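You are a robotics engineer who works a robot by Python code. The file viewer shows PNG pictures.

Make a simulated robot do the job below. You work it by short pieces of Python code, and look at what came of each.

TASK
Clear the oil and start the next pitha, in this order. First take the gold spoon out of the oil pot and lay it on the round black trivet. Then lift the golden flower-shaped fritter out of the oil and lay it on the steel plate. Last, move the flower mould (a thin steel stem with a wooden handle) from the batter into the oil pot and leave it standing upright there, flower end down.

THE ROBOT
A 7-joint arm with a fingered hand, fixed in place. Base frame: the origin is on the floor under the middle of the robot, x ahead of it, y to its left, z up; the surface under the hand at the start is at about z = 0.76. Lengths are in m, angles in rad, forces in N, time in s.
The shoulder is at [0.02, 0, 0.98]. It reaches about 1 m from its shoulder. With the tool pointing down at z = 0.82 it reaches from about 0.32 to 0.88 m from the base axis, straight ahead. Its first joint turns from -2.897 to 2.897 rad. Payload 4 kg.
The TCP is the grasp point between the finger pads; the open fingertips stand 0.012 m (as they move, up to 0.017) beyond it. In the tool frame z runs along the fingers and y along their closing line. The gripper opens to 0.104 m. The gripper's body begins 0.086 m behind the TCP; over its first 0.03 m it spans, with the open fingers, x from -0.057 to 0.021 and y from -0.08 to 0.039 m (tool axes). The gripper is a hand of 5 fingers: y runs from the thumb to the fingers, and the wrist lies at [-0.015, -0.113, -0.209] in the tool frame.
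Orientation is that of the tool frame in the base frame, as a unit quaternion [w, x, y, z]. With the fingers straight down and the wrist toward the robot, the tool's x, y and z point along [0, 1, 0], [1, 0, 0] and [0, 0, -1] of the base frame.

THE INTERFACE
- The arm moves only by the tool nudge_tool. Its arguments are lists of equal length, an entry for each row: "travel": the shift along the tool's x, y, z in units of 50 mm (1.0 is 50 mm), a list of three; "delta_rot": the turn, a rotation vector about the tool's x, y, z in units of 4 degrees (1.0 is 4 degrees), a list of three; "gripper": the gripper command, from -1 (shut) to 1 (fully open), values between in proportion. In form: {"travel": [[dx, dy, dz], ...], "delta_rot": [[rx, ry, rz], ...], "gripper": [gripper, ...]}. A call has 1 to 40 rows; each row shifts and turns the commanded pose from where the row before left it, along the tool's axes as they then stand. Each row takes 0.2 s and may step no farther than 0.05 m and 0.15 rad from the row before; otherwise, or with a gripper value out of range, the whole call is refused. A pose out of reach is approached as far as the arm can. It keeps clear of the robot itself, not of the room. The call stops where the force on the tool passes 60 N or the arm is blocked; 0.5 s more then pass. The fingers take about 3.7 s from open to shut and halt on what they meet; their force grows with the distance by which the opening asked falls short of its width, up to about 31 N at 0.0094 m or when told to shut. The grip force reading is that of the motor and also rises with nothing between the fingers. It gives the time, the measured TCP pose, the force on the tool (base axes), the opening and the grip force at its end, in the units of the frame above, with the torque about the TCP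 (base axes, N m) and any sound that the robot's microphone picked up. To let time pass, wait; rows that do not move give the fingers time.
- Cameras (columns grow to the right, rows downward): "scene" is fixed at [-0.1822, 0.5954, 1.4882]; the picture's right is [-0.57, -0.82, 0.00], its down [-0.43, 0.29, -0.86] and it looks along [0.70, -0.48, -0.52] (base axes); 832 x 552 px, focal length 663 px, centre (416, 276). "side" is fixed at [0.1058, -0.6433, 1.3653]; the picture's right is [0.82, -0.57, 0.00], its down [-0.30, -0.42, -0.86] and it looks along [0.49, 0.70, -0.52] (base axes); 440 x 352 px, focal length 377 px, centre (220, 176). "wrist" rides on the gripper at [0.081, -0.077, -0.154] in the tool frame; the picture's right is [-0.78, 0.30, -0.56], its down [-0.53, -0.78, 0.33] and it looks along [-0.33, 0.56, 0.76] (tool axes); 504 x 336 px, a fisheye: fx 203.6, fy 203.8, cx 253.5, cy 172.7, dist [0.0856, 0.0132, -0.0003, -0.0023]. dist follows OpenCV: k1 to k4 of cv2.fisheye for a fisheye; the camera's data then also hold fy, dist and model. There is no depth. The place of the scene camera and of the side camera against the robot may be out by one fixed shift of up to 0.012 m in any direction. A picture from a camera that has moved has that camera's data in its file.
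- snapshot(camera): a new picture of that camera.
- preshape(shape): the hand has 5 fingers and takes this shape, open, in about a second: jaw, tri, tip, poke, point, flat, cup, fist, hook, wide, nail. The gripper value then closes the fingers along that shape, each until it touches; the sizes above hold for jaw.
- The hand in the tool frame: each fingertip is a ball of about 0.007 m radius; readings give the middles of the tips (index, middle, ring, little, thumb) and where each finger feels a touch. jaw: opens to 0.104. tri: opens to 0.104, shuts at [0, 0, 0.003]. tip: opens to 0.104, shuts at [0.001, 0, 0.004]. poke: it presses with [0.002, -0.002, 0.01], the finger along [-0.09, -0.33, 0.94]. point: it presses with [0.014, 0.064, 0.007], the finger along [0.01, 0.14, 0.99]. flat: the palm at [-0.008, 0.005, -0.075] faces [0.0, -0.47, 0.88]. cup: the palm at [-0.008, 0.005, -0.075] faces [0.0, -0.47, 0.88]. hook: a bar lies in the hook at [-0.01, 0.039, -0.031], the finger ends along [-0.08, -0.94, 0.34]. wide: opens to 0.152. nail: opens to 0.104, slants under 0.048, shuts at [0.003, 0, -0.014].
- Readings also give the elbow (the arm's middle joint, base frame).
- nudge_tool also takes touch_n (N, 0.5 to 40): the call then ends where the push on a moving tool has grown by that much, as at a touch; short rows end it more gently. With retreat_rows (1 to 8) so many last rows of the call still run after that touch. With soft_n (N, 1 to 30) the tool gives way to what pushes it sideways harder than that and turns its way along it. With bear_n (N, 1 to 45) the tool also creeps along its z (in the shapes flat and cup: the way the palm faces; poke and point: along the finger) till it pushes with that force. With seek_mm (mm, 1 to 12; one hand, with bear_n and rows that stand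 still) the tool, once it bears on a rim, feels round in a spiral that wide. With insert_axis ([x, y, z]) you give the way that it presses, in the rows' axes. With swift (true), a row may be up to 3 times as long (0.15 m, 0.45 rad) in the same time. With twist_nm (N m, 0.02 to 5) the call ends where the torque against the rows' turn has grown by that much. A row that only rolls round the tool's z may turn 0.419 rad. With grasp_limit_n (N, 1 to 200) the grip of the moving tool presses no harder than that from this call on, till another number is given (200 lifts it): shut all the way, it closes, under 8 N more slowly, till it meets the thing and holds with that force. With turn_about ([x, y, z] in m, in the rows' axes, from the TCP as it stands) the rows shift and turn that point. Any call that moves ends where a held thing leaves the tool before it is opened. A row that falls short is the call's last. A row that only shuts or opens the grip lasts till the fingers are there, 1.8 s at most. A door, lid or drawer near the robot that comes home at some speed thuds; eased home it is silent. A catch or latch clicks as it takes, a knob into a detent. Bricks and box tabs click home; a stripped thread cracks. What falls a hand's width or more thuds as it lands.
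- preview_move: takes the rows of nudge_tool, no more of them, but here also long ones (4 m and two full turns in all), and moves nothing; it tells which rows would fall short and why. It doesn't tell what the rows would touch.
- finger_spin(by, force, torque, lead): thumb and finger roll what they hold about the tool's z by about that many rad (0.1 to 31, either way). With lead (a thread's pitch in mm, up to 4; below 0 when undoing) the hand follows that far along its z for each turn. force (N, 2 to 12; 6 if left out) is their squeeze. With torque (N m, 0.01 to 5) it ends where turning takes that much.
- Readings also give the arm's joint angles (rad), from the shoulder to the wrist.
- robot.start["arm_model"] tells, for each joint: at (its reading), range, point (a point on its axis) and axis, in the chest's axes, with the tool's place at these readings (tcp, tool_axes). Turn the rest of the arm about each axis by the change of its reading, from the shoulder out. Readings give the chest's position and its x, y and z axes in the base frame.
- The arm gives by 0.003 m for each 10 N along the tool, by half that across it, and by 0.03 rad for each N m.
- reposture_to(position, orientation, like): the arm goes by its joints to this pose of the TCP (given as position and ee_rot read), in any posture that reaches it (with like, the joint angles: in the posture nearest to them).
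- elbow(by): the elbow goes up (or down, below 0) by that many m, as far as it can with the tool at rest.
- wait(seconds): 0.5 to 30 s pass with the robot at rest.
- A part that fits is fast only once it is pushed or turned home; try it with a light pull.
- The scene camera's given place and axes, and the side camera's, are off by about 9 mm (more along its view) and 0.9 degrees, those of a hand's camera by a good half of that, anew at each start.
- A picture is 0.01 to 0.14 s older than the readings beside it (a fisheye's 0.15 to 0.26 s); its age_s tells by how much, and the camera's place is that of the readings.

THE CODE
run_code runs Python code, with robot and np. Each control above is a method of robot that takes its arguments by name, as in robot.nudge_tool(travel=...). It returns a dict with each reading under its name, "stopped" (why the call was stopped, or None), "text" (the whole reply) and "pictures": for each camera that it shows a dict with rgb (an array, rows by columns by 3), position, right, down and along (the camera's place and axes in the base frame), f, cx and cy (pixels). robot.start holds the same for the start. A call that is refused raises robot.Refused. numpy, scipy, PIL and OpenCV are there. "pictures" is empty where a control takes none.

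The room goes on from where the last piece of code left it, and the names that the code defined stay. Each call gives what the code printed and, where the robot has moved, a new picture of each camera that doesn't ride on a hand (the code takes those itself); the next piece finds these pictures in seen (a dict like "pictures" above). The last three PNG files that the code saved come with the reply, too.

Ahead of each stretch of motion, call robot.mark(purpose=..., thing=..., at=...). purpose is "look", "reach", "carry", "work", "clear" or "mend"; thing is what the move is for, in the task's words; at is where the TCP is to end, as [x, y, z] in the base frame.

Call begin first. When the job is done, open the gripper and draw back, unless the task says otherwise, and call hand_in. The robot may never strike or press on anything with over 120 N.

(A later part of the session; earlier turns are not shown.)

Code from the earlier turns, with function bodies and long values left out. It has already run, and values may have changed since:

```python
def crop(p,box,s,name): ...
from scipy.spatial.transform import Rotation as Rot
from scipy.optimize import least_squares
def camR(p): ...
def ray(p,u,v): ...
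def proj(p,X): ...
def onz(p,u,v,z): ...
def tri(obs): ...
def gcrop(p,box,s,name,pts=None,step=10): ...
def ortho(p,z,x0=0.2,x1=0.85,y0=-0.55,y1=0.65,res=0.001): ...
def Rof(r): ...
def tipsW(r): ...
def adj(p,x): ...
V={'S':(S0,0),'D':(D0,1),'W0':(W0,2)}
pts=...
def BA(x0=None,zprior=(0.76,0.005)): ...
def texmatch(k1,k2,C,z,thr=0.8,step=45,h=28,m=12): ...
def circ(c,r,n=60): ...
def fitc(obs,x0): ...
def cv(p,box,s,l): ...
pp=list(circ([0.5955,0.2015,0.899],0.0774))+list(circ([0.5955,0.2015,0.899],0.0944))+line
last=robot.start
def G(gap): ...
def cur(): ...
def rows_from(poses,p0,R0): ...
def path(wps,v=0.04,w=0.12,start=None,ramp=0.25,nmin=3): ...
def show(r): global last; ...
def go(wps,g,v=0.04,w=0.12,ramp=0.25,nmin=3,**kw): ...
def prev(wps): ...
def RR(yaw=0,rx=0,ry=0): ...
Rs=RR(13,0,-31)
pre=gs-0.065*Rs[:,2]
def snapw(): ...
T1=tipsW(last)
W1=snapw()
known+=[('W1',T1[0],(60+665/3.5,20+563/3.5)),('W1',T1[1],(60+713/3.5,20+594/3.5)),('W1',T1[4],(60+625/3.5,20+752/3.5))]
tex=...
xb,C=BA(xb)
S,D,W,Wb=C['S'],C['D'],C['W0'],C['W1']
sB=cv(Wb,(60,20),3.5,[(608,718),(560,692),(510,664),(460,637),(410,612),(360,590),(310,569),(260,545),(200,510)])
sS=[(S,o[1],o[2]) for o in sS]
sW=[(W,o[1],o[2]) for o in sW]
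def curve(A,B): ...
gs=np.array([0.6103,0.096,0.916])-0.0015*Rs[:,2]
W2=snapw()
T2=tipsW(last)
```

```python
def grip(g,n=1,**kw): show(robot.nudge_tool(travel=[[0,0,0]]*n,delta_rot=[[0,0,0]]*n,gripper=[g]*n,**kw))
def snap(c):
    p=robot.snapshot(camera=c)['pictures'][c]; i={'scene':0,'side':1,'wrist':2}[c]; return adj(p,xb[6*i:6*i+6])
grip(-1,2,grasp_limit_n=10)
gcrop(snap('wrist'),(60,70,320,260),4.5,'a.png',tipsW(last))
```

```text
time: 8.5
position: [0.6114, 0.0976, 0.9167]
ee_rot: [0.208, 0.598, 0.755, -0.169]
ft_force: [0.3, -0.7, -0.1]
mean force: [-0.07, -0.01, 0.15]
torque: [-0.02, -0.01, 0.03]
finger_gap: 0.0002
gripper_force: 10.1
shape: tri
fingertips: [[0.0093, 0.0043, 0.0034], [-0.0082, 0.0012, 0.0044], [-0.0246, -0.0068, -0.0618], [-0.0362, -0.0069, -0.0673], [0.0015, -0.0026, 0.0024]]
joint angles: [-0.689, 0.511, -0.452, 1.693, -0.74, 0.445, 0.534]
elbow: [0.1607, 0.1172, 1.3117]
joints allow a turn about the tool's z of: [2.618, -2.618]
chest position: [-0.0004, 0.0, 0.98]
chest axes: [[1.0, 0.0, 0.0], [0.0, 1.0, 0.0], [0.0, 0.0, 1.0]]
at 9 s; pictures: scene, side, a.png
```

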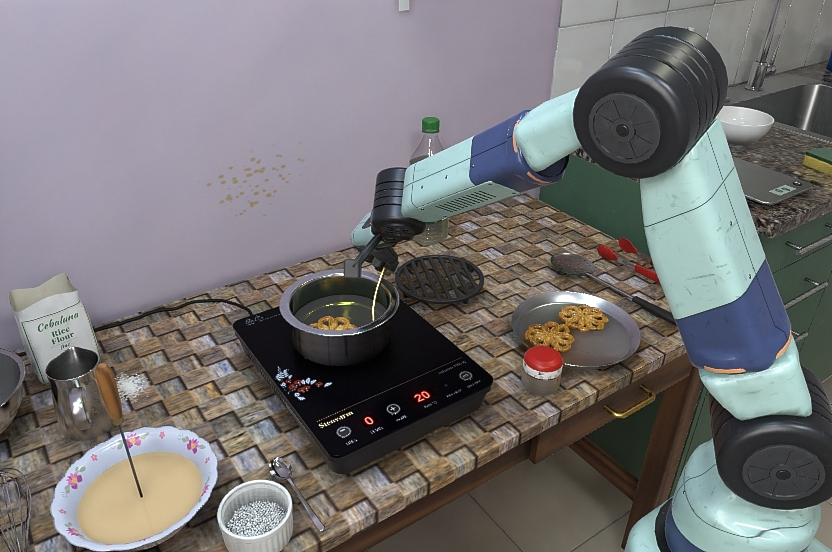

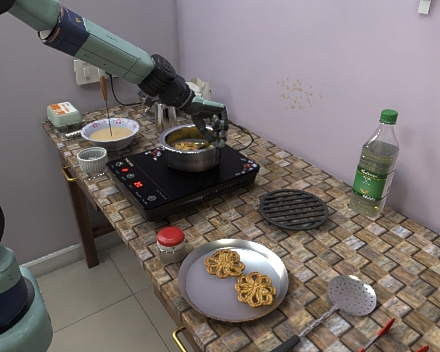

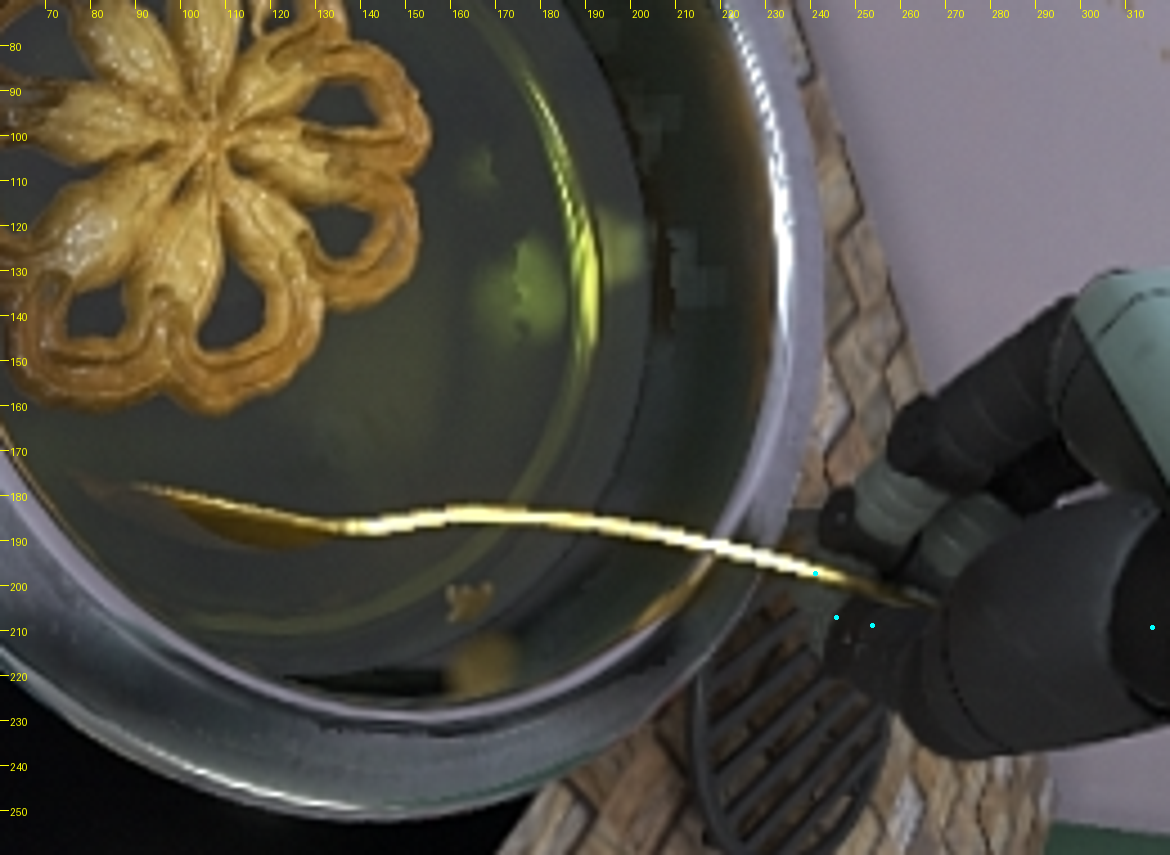

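```python
print({k:v for k,v in last.items() if k not in('pictures','text')})
w3,s3,d3=snap('wrist'),snap('scene'),snap('side'); T3=tipsW(last)
gcrop(w3,(205,150,305,240),11,'a.png',T3)
gcrop(d3,(170,100,250,170),12,'b.png',T3)
gcrop(s3,(330,220,440,330),9,'c.png',T3)
```

```text
{'stopped': None, 'time': 8.5, 'position': [0.6114, 0.0976, 0.9167], 'ee_rot': [0.208, 0.598, 0.755, -0.169], 'ft_force': [0.3, -0.7, -0.1], 'mean force': [-0.07, -0.01, 0.15], 'torque': [-0.02, -0.01, 0.03], 'finger_gap': 0.0002, 'gripper_force': 10.1, 'shape': 'tri', 'fingertips': [[0.0093, 0.0043, 0.0034], [-0.0082, 0.0012, 0.0044], [-0.0246, -0.0068, -0.0618], [-0.0362, -0.0069, -0.0673], [0.0015, -0.0026, 0.0024]], 'joint angles': [-0.689, 0.511, -0.452, 1.693, -0.74, 0.445, 0.534], 'elbow': [0.1607, 0.1172, 1.3117], "joints allow a turn about the tool's z of": [2.618, -2.618], 'chest position': [-0.0004, 0.0, 0.98], 'chest axes': [[1.0, 0.0, 0.0], [0.0, 1.0, 0.0], [0.0, 0.0, 1.0]]}
at 9 s; pictures: a.png, b.png, c.png
```

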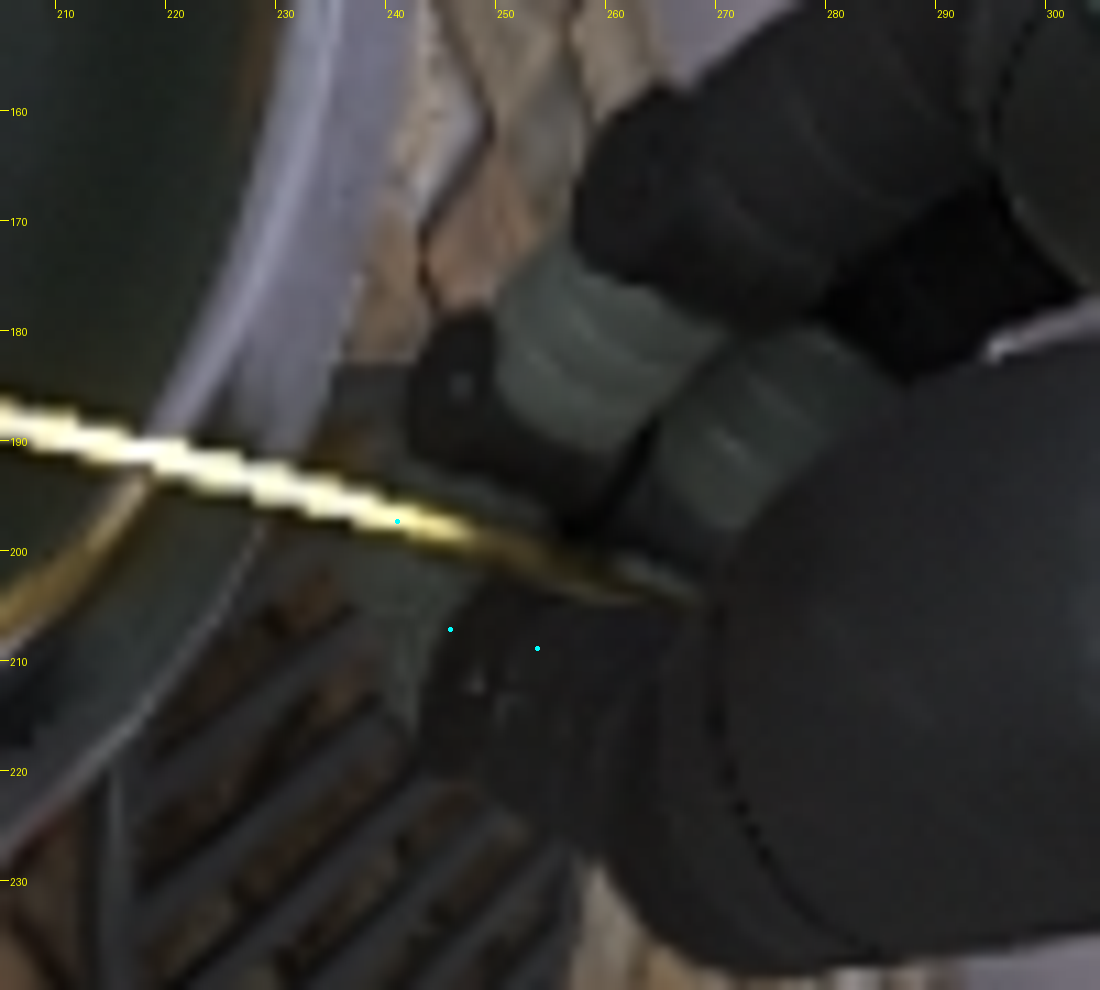

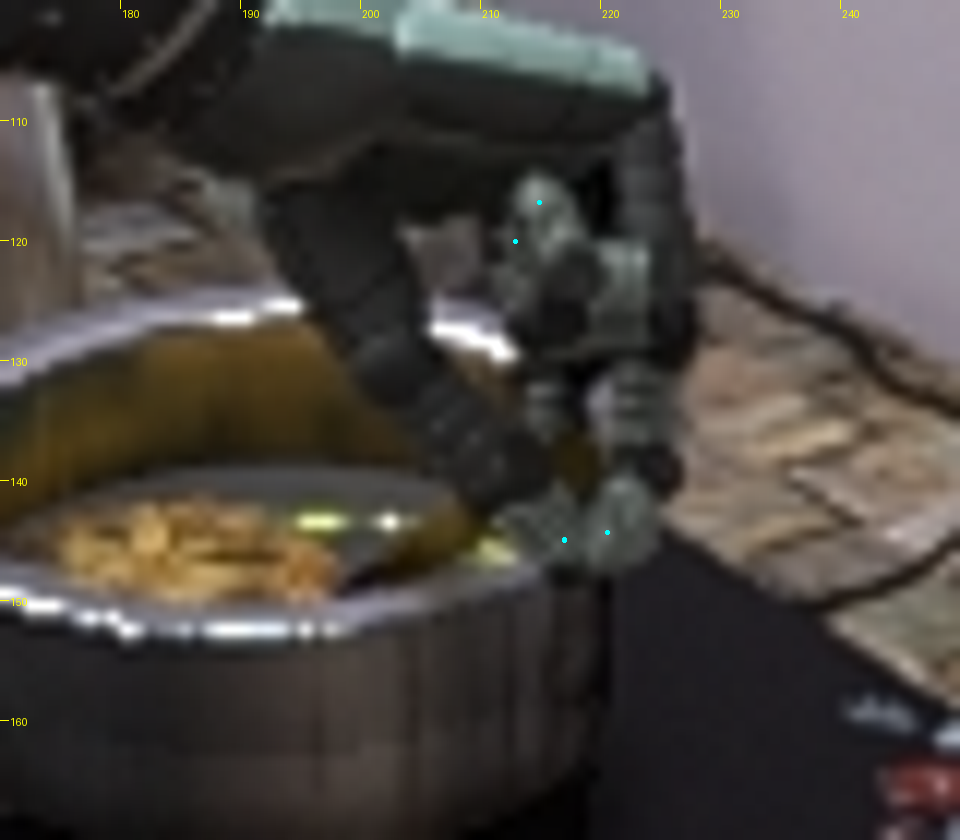

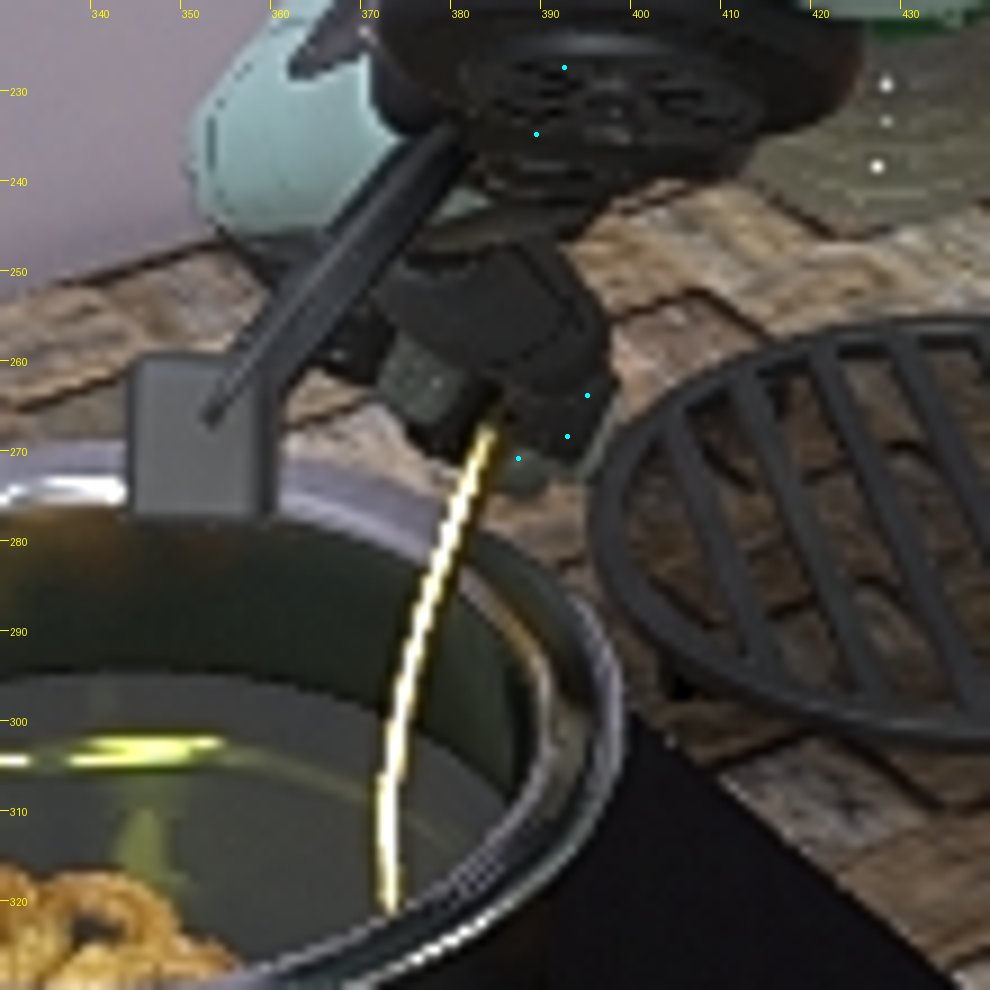

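```python
M=np.array([(0.6153,0.0752,0.9282),(0.6111,0.093,0.918),(0.6068,0.1106,0.9079),(0.6029,0.1264,0.8975),(0.599,0.1406,0.8863),(0.5957,0.1532,0.8735),(0.5926,0.1650,0.8575)])
wd=Rs[:,1]
cw=np.array([o[1:] for o in cv(w3,(60,70),4.5,[(300,520),(360,528),(420,520),(480,514),(540,517),(600,524),(660,534),(720,546),(780,562),(830,576),(900,598),(980,620)])])
cs=np.array([o[1:] for o in cv(s3,(330,220),9,[(560,270),(490,430),(460,505),(430,600),(405,690),(387,780),(386,850),(392,910),(400,960)])])
def dpoly(q,c):
    best=None
    for a,b in zip(c[:-1],c[1:]):
        t=np.clip((q-a)@(b-a)/((b-a)@(b-a)),0,1); e=q-a-t*(b-a); d=np.linalg.norm(e)*np.sign((b-a)[0]*e[1]-(b-a)[1]*e[0])
        if best is None or abs(d)<abs(best): best=d
    return best
def pose(x): R=Rot.from_rotvec(x[3:]).as_matrix(); return (M-M[1])@R.T+M[1]+x[:3],R@wd
def res(x):
    X,w=pose(x); r=[dpoly(q,cw) for q in proj(w3,X[1:])]+[dpoly(q,cs) for q in proj(s3,X[1:])]
    r+=list((proj(w3,X[-1])-[140,187])/4)+list((proj(d3,X[0])-[218.5,138])/1)
    d=X[3]-w3['position']; t=X[4]-X[2]; n=np.cross(t,w); r.append(n@d/np.linalg.norm(n)/np.linalg.norm(d)/0.05)
    return r
for sg in(1,-1):
    s=least_squares(res,np.r_[0,0,.01,sg*Rs[:,0]*1.0],x_scale=[.01]*3+[.1]*3); X,w=pose(s.x); p,R=cur()
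    print(s.cost,s.fun.round(1)); print(X.round(4)); print(((X-p)@R).round(4),(w@R).round(2))
    if sg==1: X3=X
gcrop(w3,(0,20,320,280),4,'a.png',X3)
gcrop(d3,(170,100,250,170),12,'b.png',X3)
gcrop(adj(W2,xb[12:18]),(0,20,320,280),4,'c.png',M)
```

```text
4.448292007210178 [ 0.2 -0.2 -0.4 -0.5 -0.1  0.5 -1.5 -0.7  0.1  0.5  0.  -0.2 -1.2  0.
  1.2 -1.5  0. ]
[[0.6147 0.0935 0.9382]
 [0.6056 0.1095 0.9282]
 [0.5964 0.1253 0.9184]
 [0.587  0.1394 0.9091]
 [0.5767 0.1519 0.9003]
 [0.5649 0.1627 0.8913]
 [0.5503 0.1722 0.8813]]
[[-0.0151  0.0022 -0.016 ]
 [ 0.0051 -0.0031 -0.0165]
 [ 0.0252 -0.0083 -0.0171]
 [ 0.0436 -0.0142 -0.0173]
 [ 0.0606 -0.0214 -0.0173]
 [ 0.0765 -0.0303 -0.0162]
 [ 0.0925 -0.0423 -0.0141]] [0.1  0.34 0.94]
147.70213677501343 [-6.9 -0.2  3.1  3.4 -0.2 -9.1  1.1 -3.2 -5.9 -7.  -4.8  1.1  2.4 -2.5
 -0.6 -3.   1.2]
[[0.6205 0.1101 0.9345]
 [0.6126 0.1153 0.9158]
 [0.6049 0.1204 0.8972]
 [0.5986 0.1259 0.8798]
 [0.594  0.132  0.863 ]
 [0.591  0.1396 0.8466]
 [0.5899 0.1496 0.8292]]
[[-0.0006  0.0116 -0.0205]
 [ 0.015   0.0052 -0.008 ]
 [ 0.0304 -0.001   0.0045]
 [ 0.0452 -0.0057  0.0159]
 [ 0.0599 -0.0088  0.0267]
 [ 0.0752 -0.0099  0.0366]
 [ 0.0927 -0.0085  0.0463]] [ 0.45 -0.43 -0.78]
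at 9 s; pictures: a.png, b.png, c.png
```

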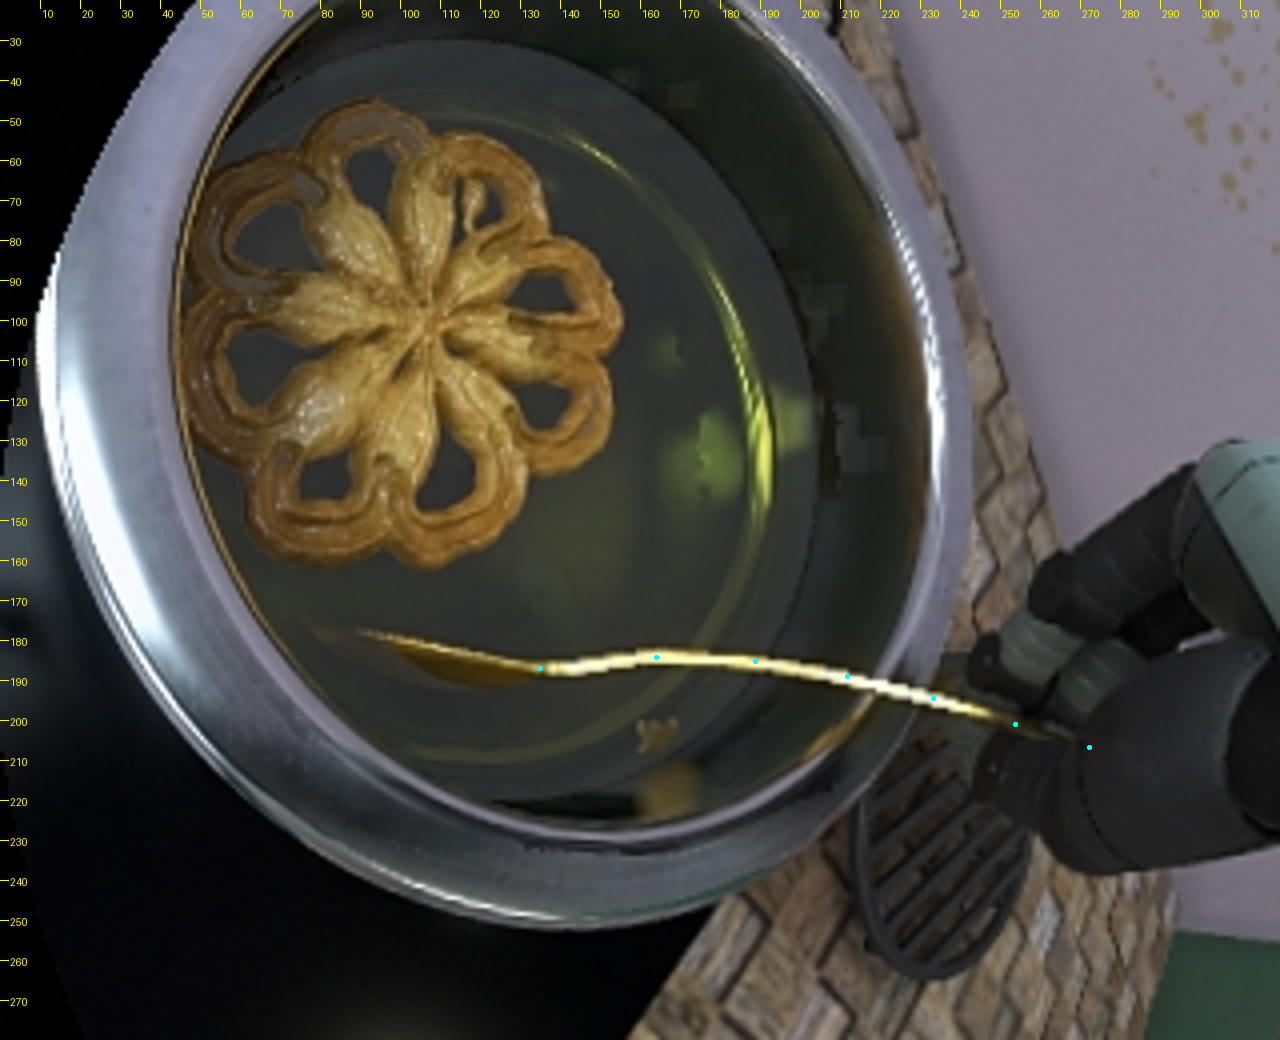

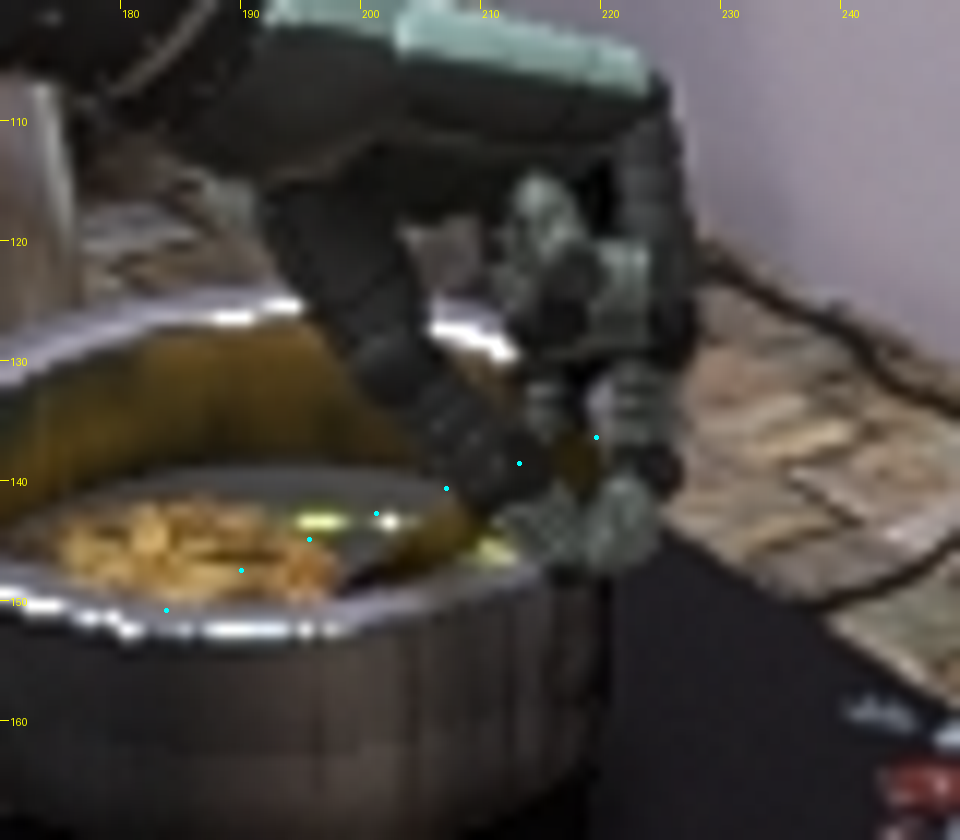

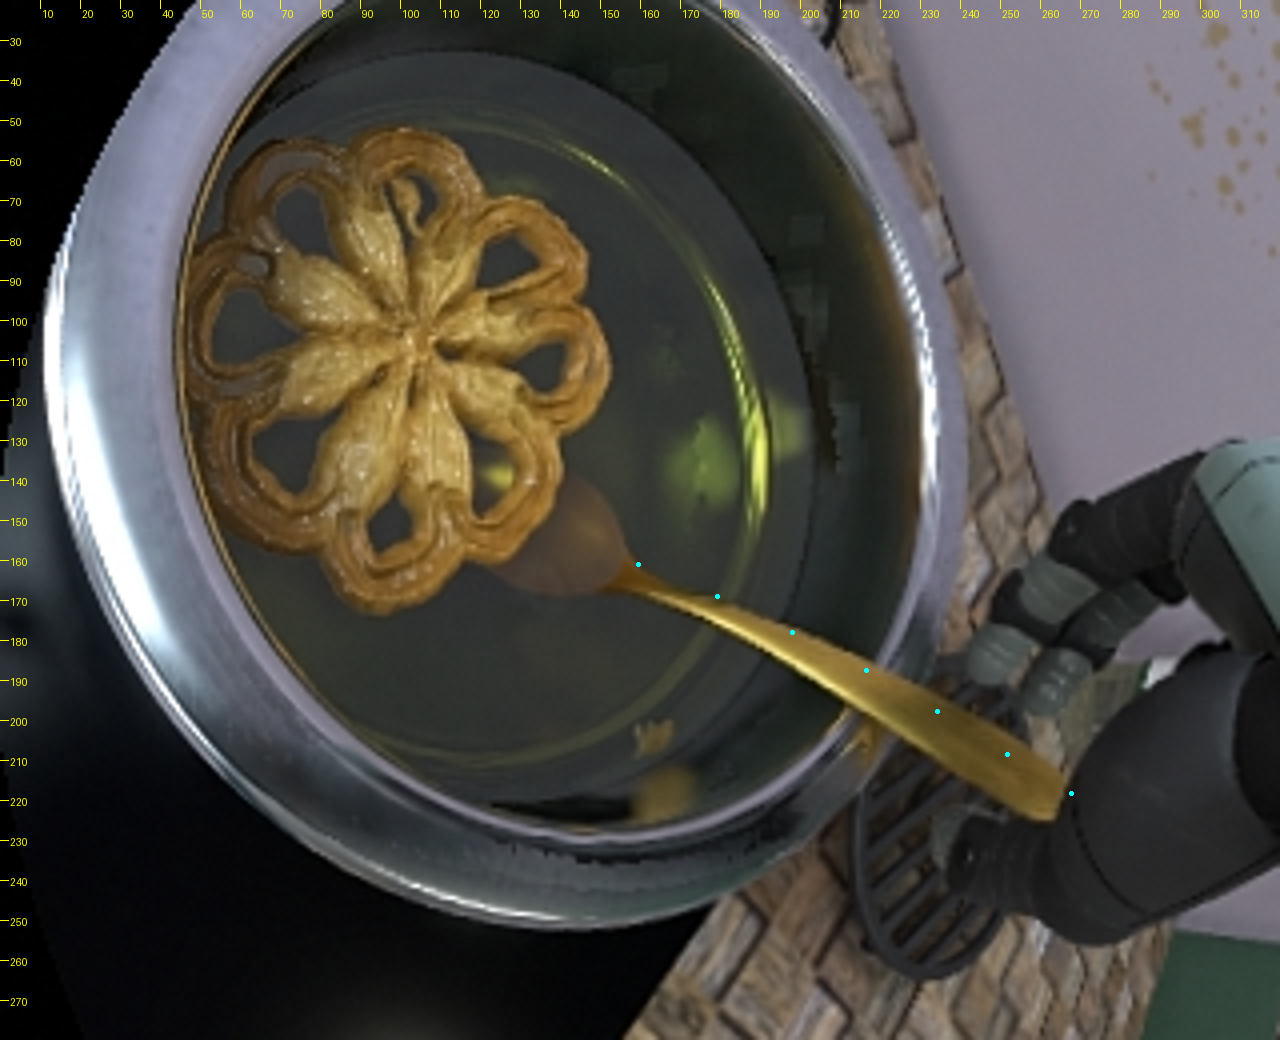

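```python
cd=np.array([(225,134.5),(218,138.3),(208,143.7),(203,146.6),(199.5,148.6),(180,160)])
def res(x):
    X,w=pose(x); r=[dpoly(q,cw) for q in proj(w3,X[1:])]+[dpoly(q,cs) for q in proj(s3,X[1:])]+[2*dpoly(q,cd) for q in proj(d3,X[:5])]
    r+=list((proj(w3,X[-1])-[143,187])/3)
    d=X[3]-w3['position']; t=X[4]-X[2]; n=np.cross(t,w); r.append(n@d/np.linalg.norm(n)/np.linalg.norm(d)/0.05)
    return r
s=least_squares(res,np.r_[0,0,.01,Rs[:,0]*1.0],x_scale=[.01]*3+[.1]*3); X3,w=pose(s.x); p,R=cur()
print(s.cost,s.fun.round(1)); print(X3.round(4)); print(((X3-p)@R).round(4),(w@R).round(2),w.round(2))
def avg(c,n=6):
    l=[snap(c) for _ in range(n)]; q=dict(l[-1]); q['rgb']=np.mean([np.asarray(a['rgb'],float) for a in l],0); return q
def bright(p,g=0.6): q=dict(p); q['rgb']=255*(np.asarray(p['rgb'],float)/255)**g; return q
w4,d4=avg('wrist'),avg('side')
gcrop(bright(w4),(205,150,305,240),11,'a.png',X3)
gcrop(bright(d4),(180,115,240,165),16,'b.png',X3)
gcrop(w4,(0,20,320,280),3,'c.png',X3)
```

```text
8.139201590590744 [-0.4 -0.8 -1.  -1.  -0.2 -0.5 -1.8 -1.5 -1.  -1.  -1.6 -1.5 -0.   0.1
  0.3  0.4  0.5 -0.1 -0.2 -0.1]
[[0.6179 0.0904 0.9386]
 [0.61   0.1053 0.9261]
 [0.6022 0.12   0.9138]
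 [0.594  0.1331 0.9022]
 [0.5849 0.1448 0.8912]
 [0.5743 0.1547 0.88  ]
 [0.5609 0.1633 0.8678]]
[[-0.0186  0.0045 -0.0144]
 [ 0.0018  0.0004 -0.0121]
 [ 0.022  -0.0038 -0.0099]
 [ 0.0405 -0.0087 -0.0075]
 [ 0.0578 -0.0149 -0.005 ]
 [ 0.0738 -0.0229 -0.0016]
 [ 0.09   -0.034   0.0031]] [-0.03  0.38  0.93] [ 0.48 -0.41 -0.78]
at 9 s; pictures: a.png, b.png, c.png
```

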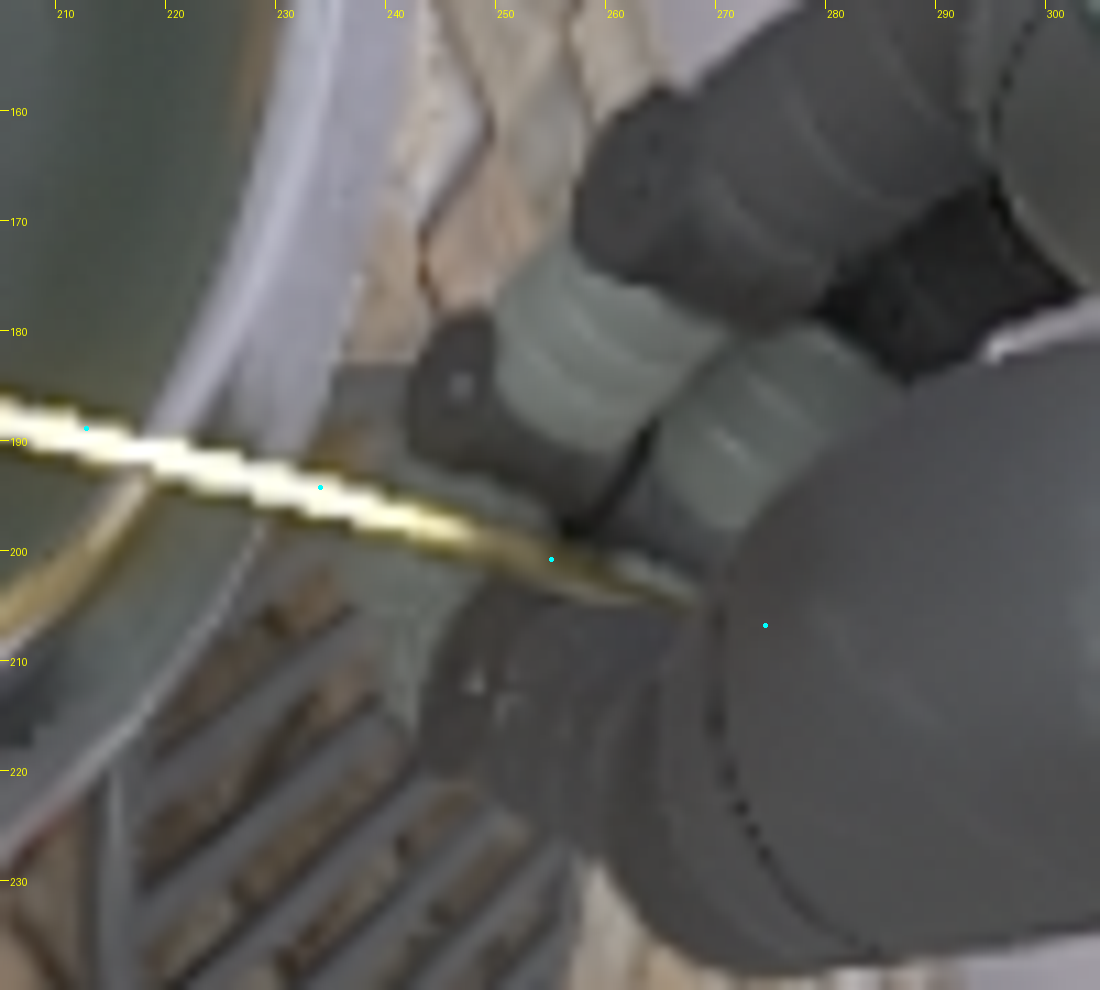

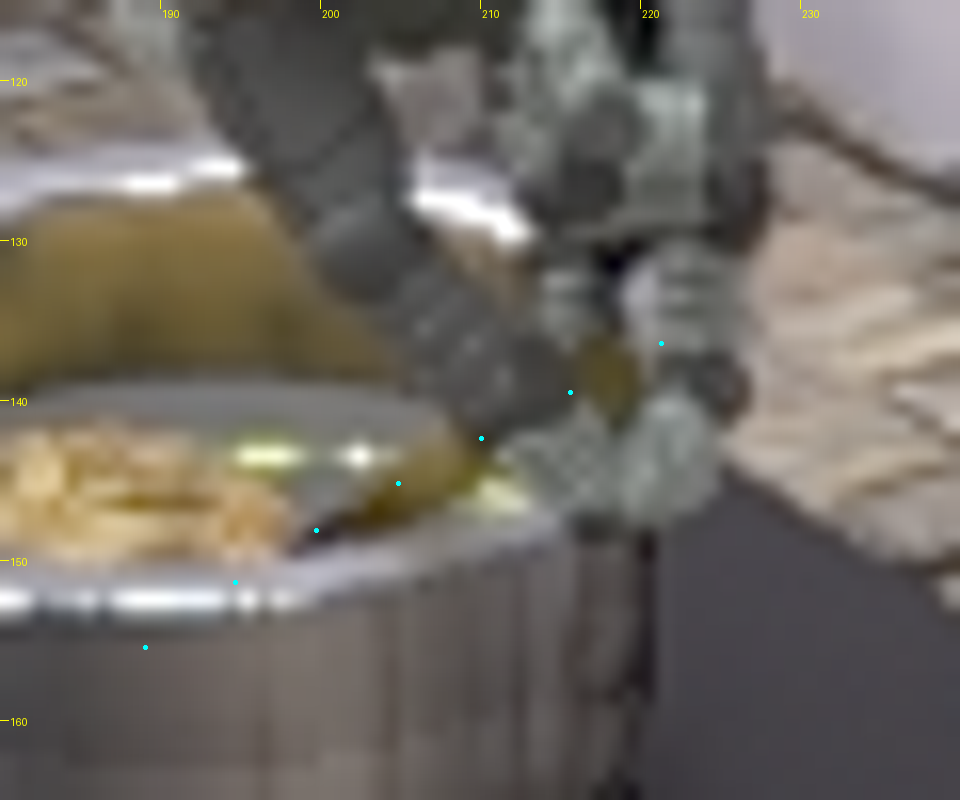

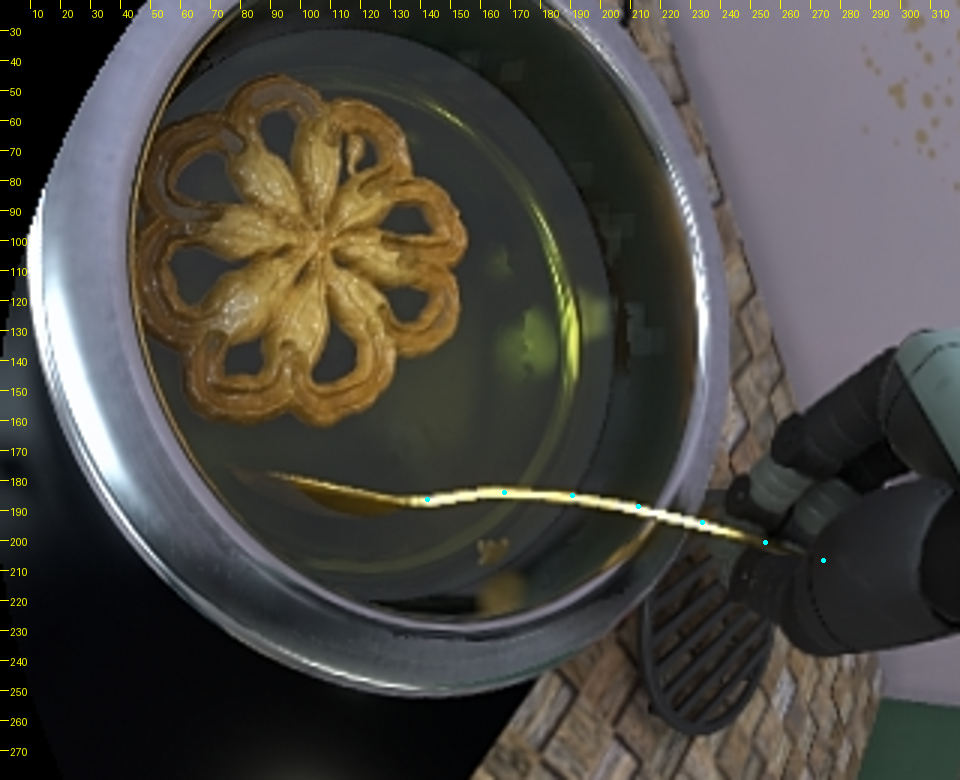

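```python
print(onz(w3,75,176,0.843),onz(w3,108,191,0.853),onz(w3,88,178,0.853))
robot.mark(purpose='carry',thing='gold spoon',at=[0.72,-0.15,0.79])
p,R=cur()
go([(p+[0.004,0.008,0.03],R)],-1,v=0.008)
w5=snap('wrist')
gcrop(w5,(0,20,320,280),3,'c.png')
```

```text
[0.531416   0.19707026 0.843     ] [0.54166045 0.17453319 0.853     ] [0.53585983 0.19171165 0.853     ]
time: 10.2
position: [0.6131, 0.1045, 0.9466]
ee_rot: [0.208, 0.598, 0.755, -0.169]
ft_force: [-0.9, -0.2, 0.6]
torque: [-0.02, -0.02, 0.03]
finger_gap: 0.0002
gripper_force: 9.9
shape: tri
fingertips: [[0.0093, 0.0043, 0.0034], [-0.0092, 0.0021, 0.0037], [-0.0254, -0.0052, -0.0652], [-0.0371, -0.0051, -0.0702], [0.0011, -0.0019, 0.0022]]
joint angles: [-0.668, 0.475, -0.412, 1.642, -0.698, 0.522, 0.463]
elbow: [0.1561, 0.109, 1.3161]
joints allow a turn about the tool's z of: [2.443, -2.443]
chest position: [-0.0004, 0.0, 0.98]
chest axes: [[1.0, 0.0, 0.0], [0.0, 1.0, 0.0], [0.0, 0.0, 1.0]]
rows 6 err [-0.0023 -0.0011 -0.0001] 0.0
at 10 s; pictures: scene, side, c.png
```

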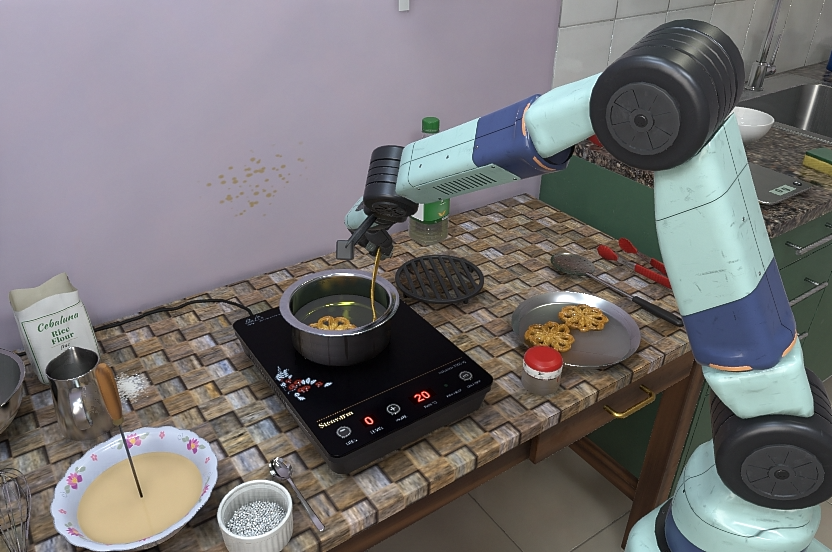

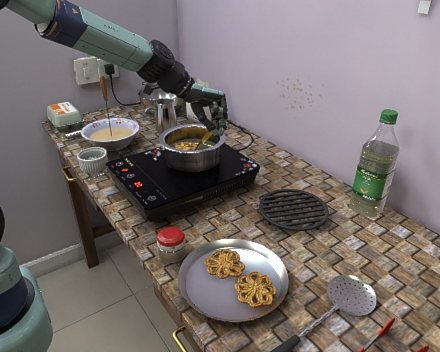

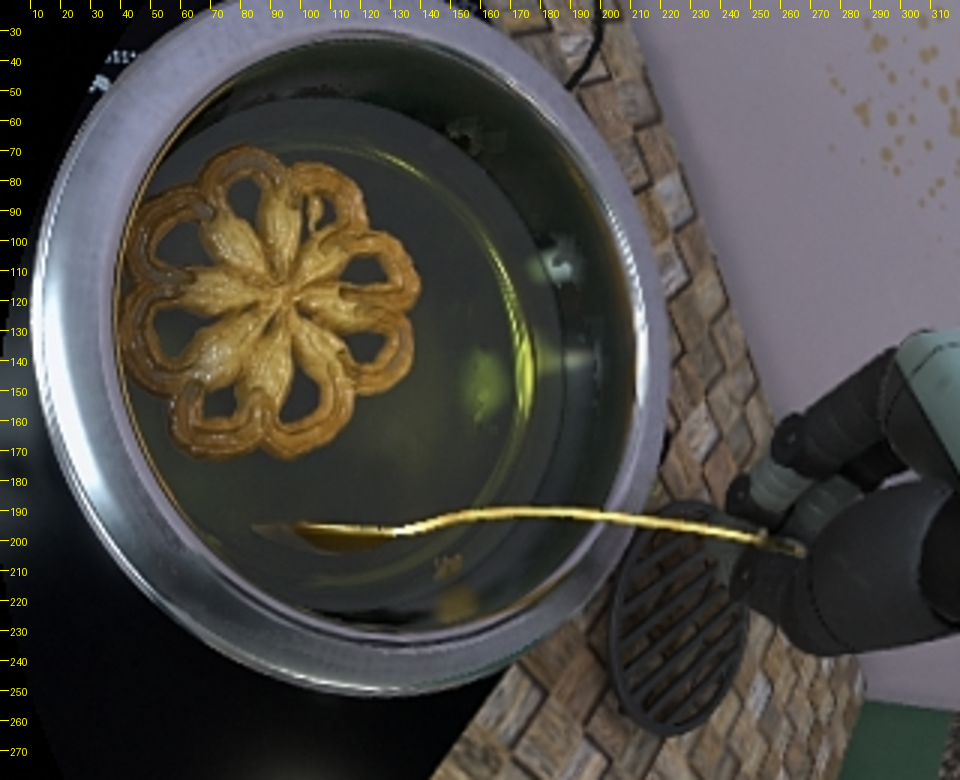

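```python
w5,d5,s5=avg('wrist'),avg('side'),avg('scene',3); T5=tipsW(last)
gcrop(bright(w5),(205,150,305,240),11,'a.png',T5)
gcrop(bright(d5),(180,105,240,165),16,'b.png',T5)
gcrop(bright(s5),(330,220,440,330),9,'c.png',T5)
```

```text
at 10 s; pictures: a.png, b.png, c.png
```

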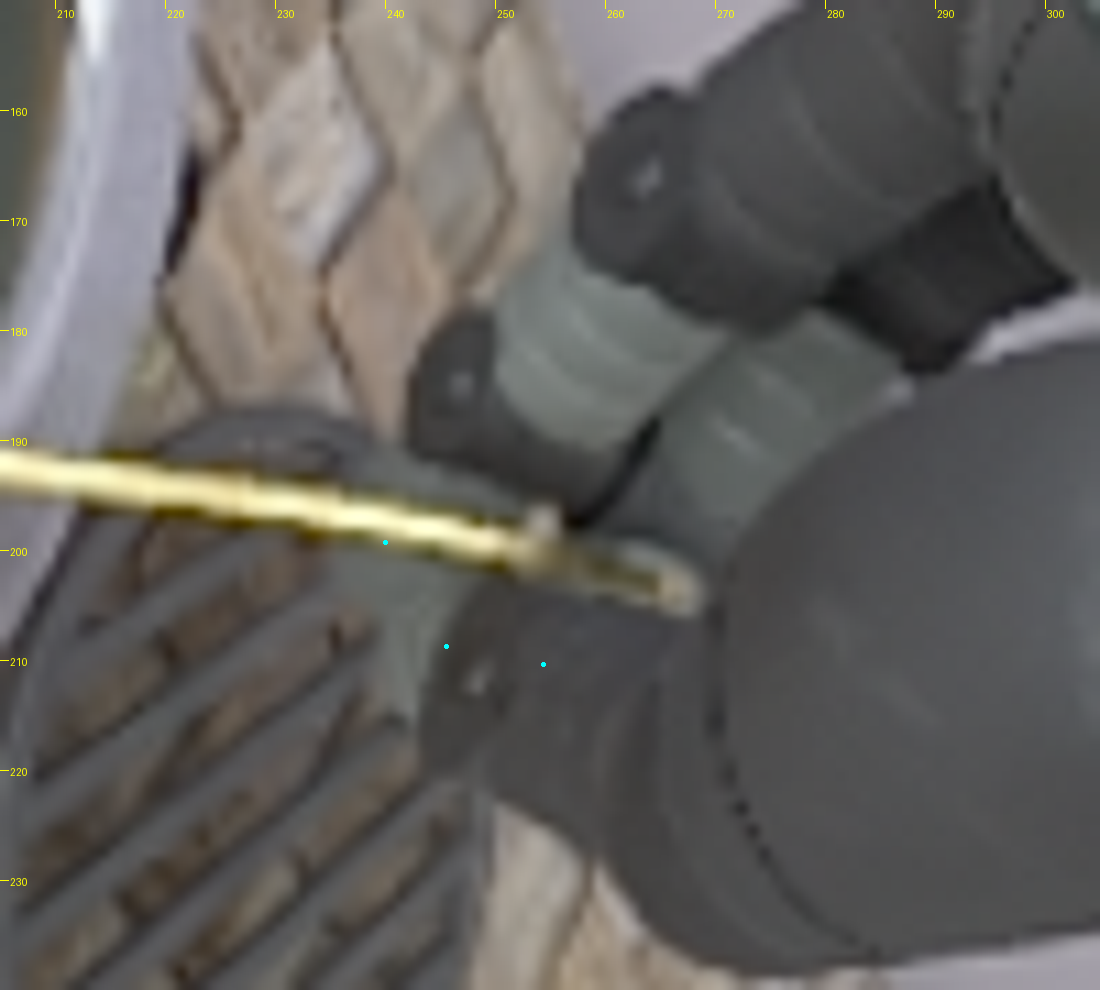

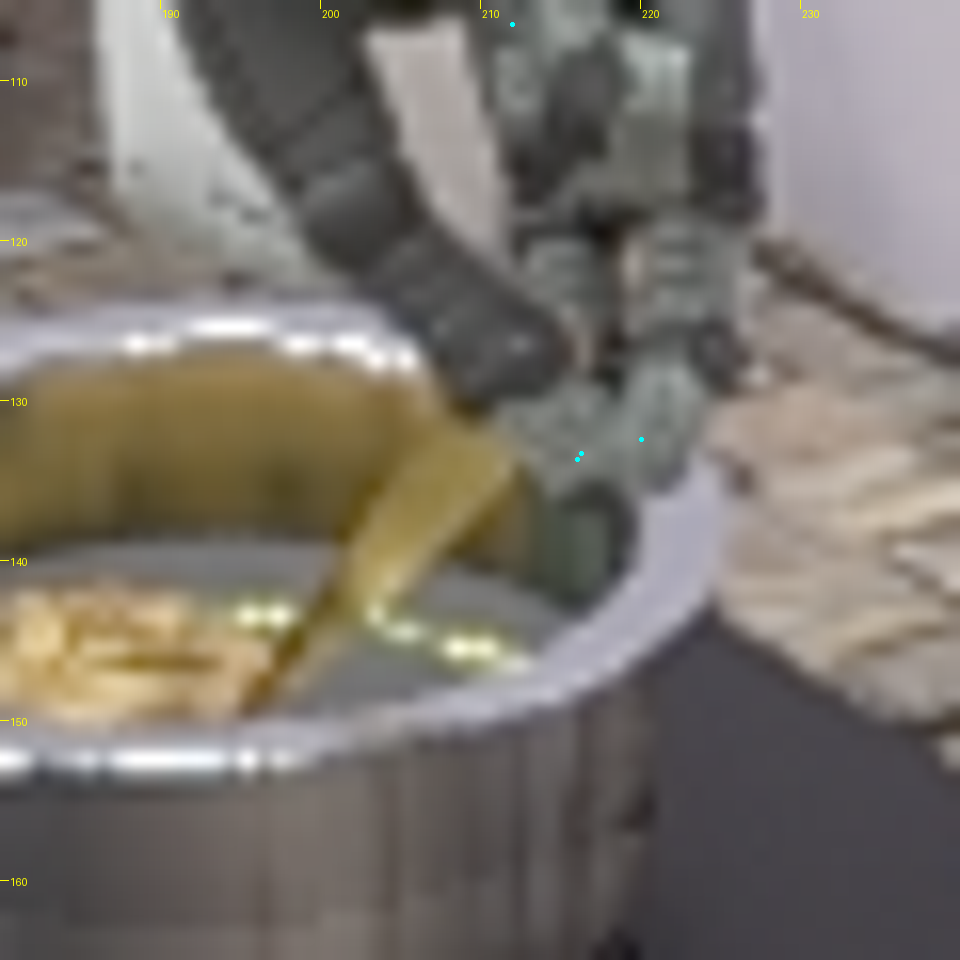

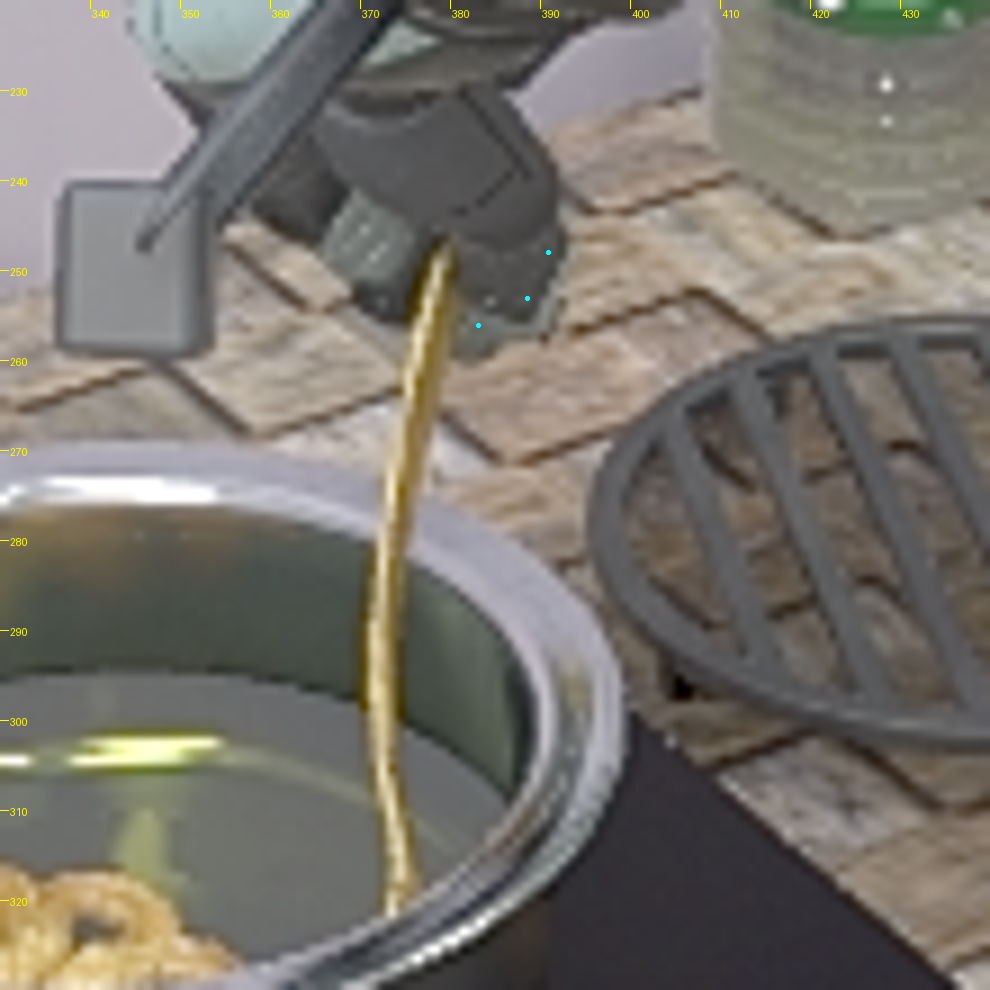

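```python
R2=RR(28,-8,-34); print(R2.round(2))
if R2[2,1]<0: R2=RR(28,8,-34); print(R2.round(2))
g2=np.array([0.6085,0.107,0.921])
robot.mark(purpose='mend',thing='gold spoon',at=g2.tolist())
go([([0.613,0.102,0.928],RR(24,-6 if R2[2,1]==RR(28,-8,-34)[2,1] else 6,-34)),(g2,R2)],-1,v=0.005,w=0.04,touch_n=3)
def look(nw=(60,120,320,260),sw=4.5):
    global w5,d5,s5,T5
    w5,d5,s5=avg('wrist',3),avg('side',4),avg('scene',2); w5=avg('wrist',3); T5=tipsW(last)
    gcrop(bright(w5),nw,sw,'a.png',T5)
    for p,h,n in((d5,30,'b.png'),(s5,55,'c.png')):
        u,v=proj(p,cur()[0]).astype(int); gcrop(bright(p),(u-h-h//3,v-h+h//4,u+h-h//3,v+h+h//4),450/h,n,T5)
look()
```

```text
[[-0.39  0.84  0.38]
 [ 0.73  0.53 -0.42]
 [-0.56  0.12 -0.82]]
time: 13.2
position: [0.6102, 0.1089, 0.9193]
ee_rot: [0.287, 0.476, 0.826, -0.095]
ft_force: [0.1, 0.0, -0.3]
torque: [0.01, 0.0, -0.01]
finger_gap: 0.0002
gripper_force: 2.5
shape: tri
fingertips: [[0.0078, 0.0057, 0.0045], [-0.0084, 0.0029, 0.0036], [-0.0258, -0.0062, -0.0607], [-0.0374, -0.0073, -0.0671], [0.0013, -0.0047, 0.0023]]
joint angles: [-0.927, 0.518, -0.796, 1.869, -0.991, -0.038, 0.651]
elbow: [0.1332, 0.1536, 1.3081]
joints allow a turn about the tool's z of: [3.665, 0.0]
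chest position: [-0.0004, -0.0001, 0.98]
chest axes: [[1.0, 0.0, 0.0], [0.0, 1.0, 0.0001], [0.0, -0.0001, 1.0]]
rows 13 err [ 0.0017  0.0019 -0.0017] 0.52
at 13 s; pictures: scene, side, a.png, b.png, c.png
```

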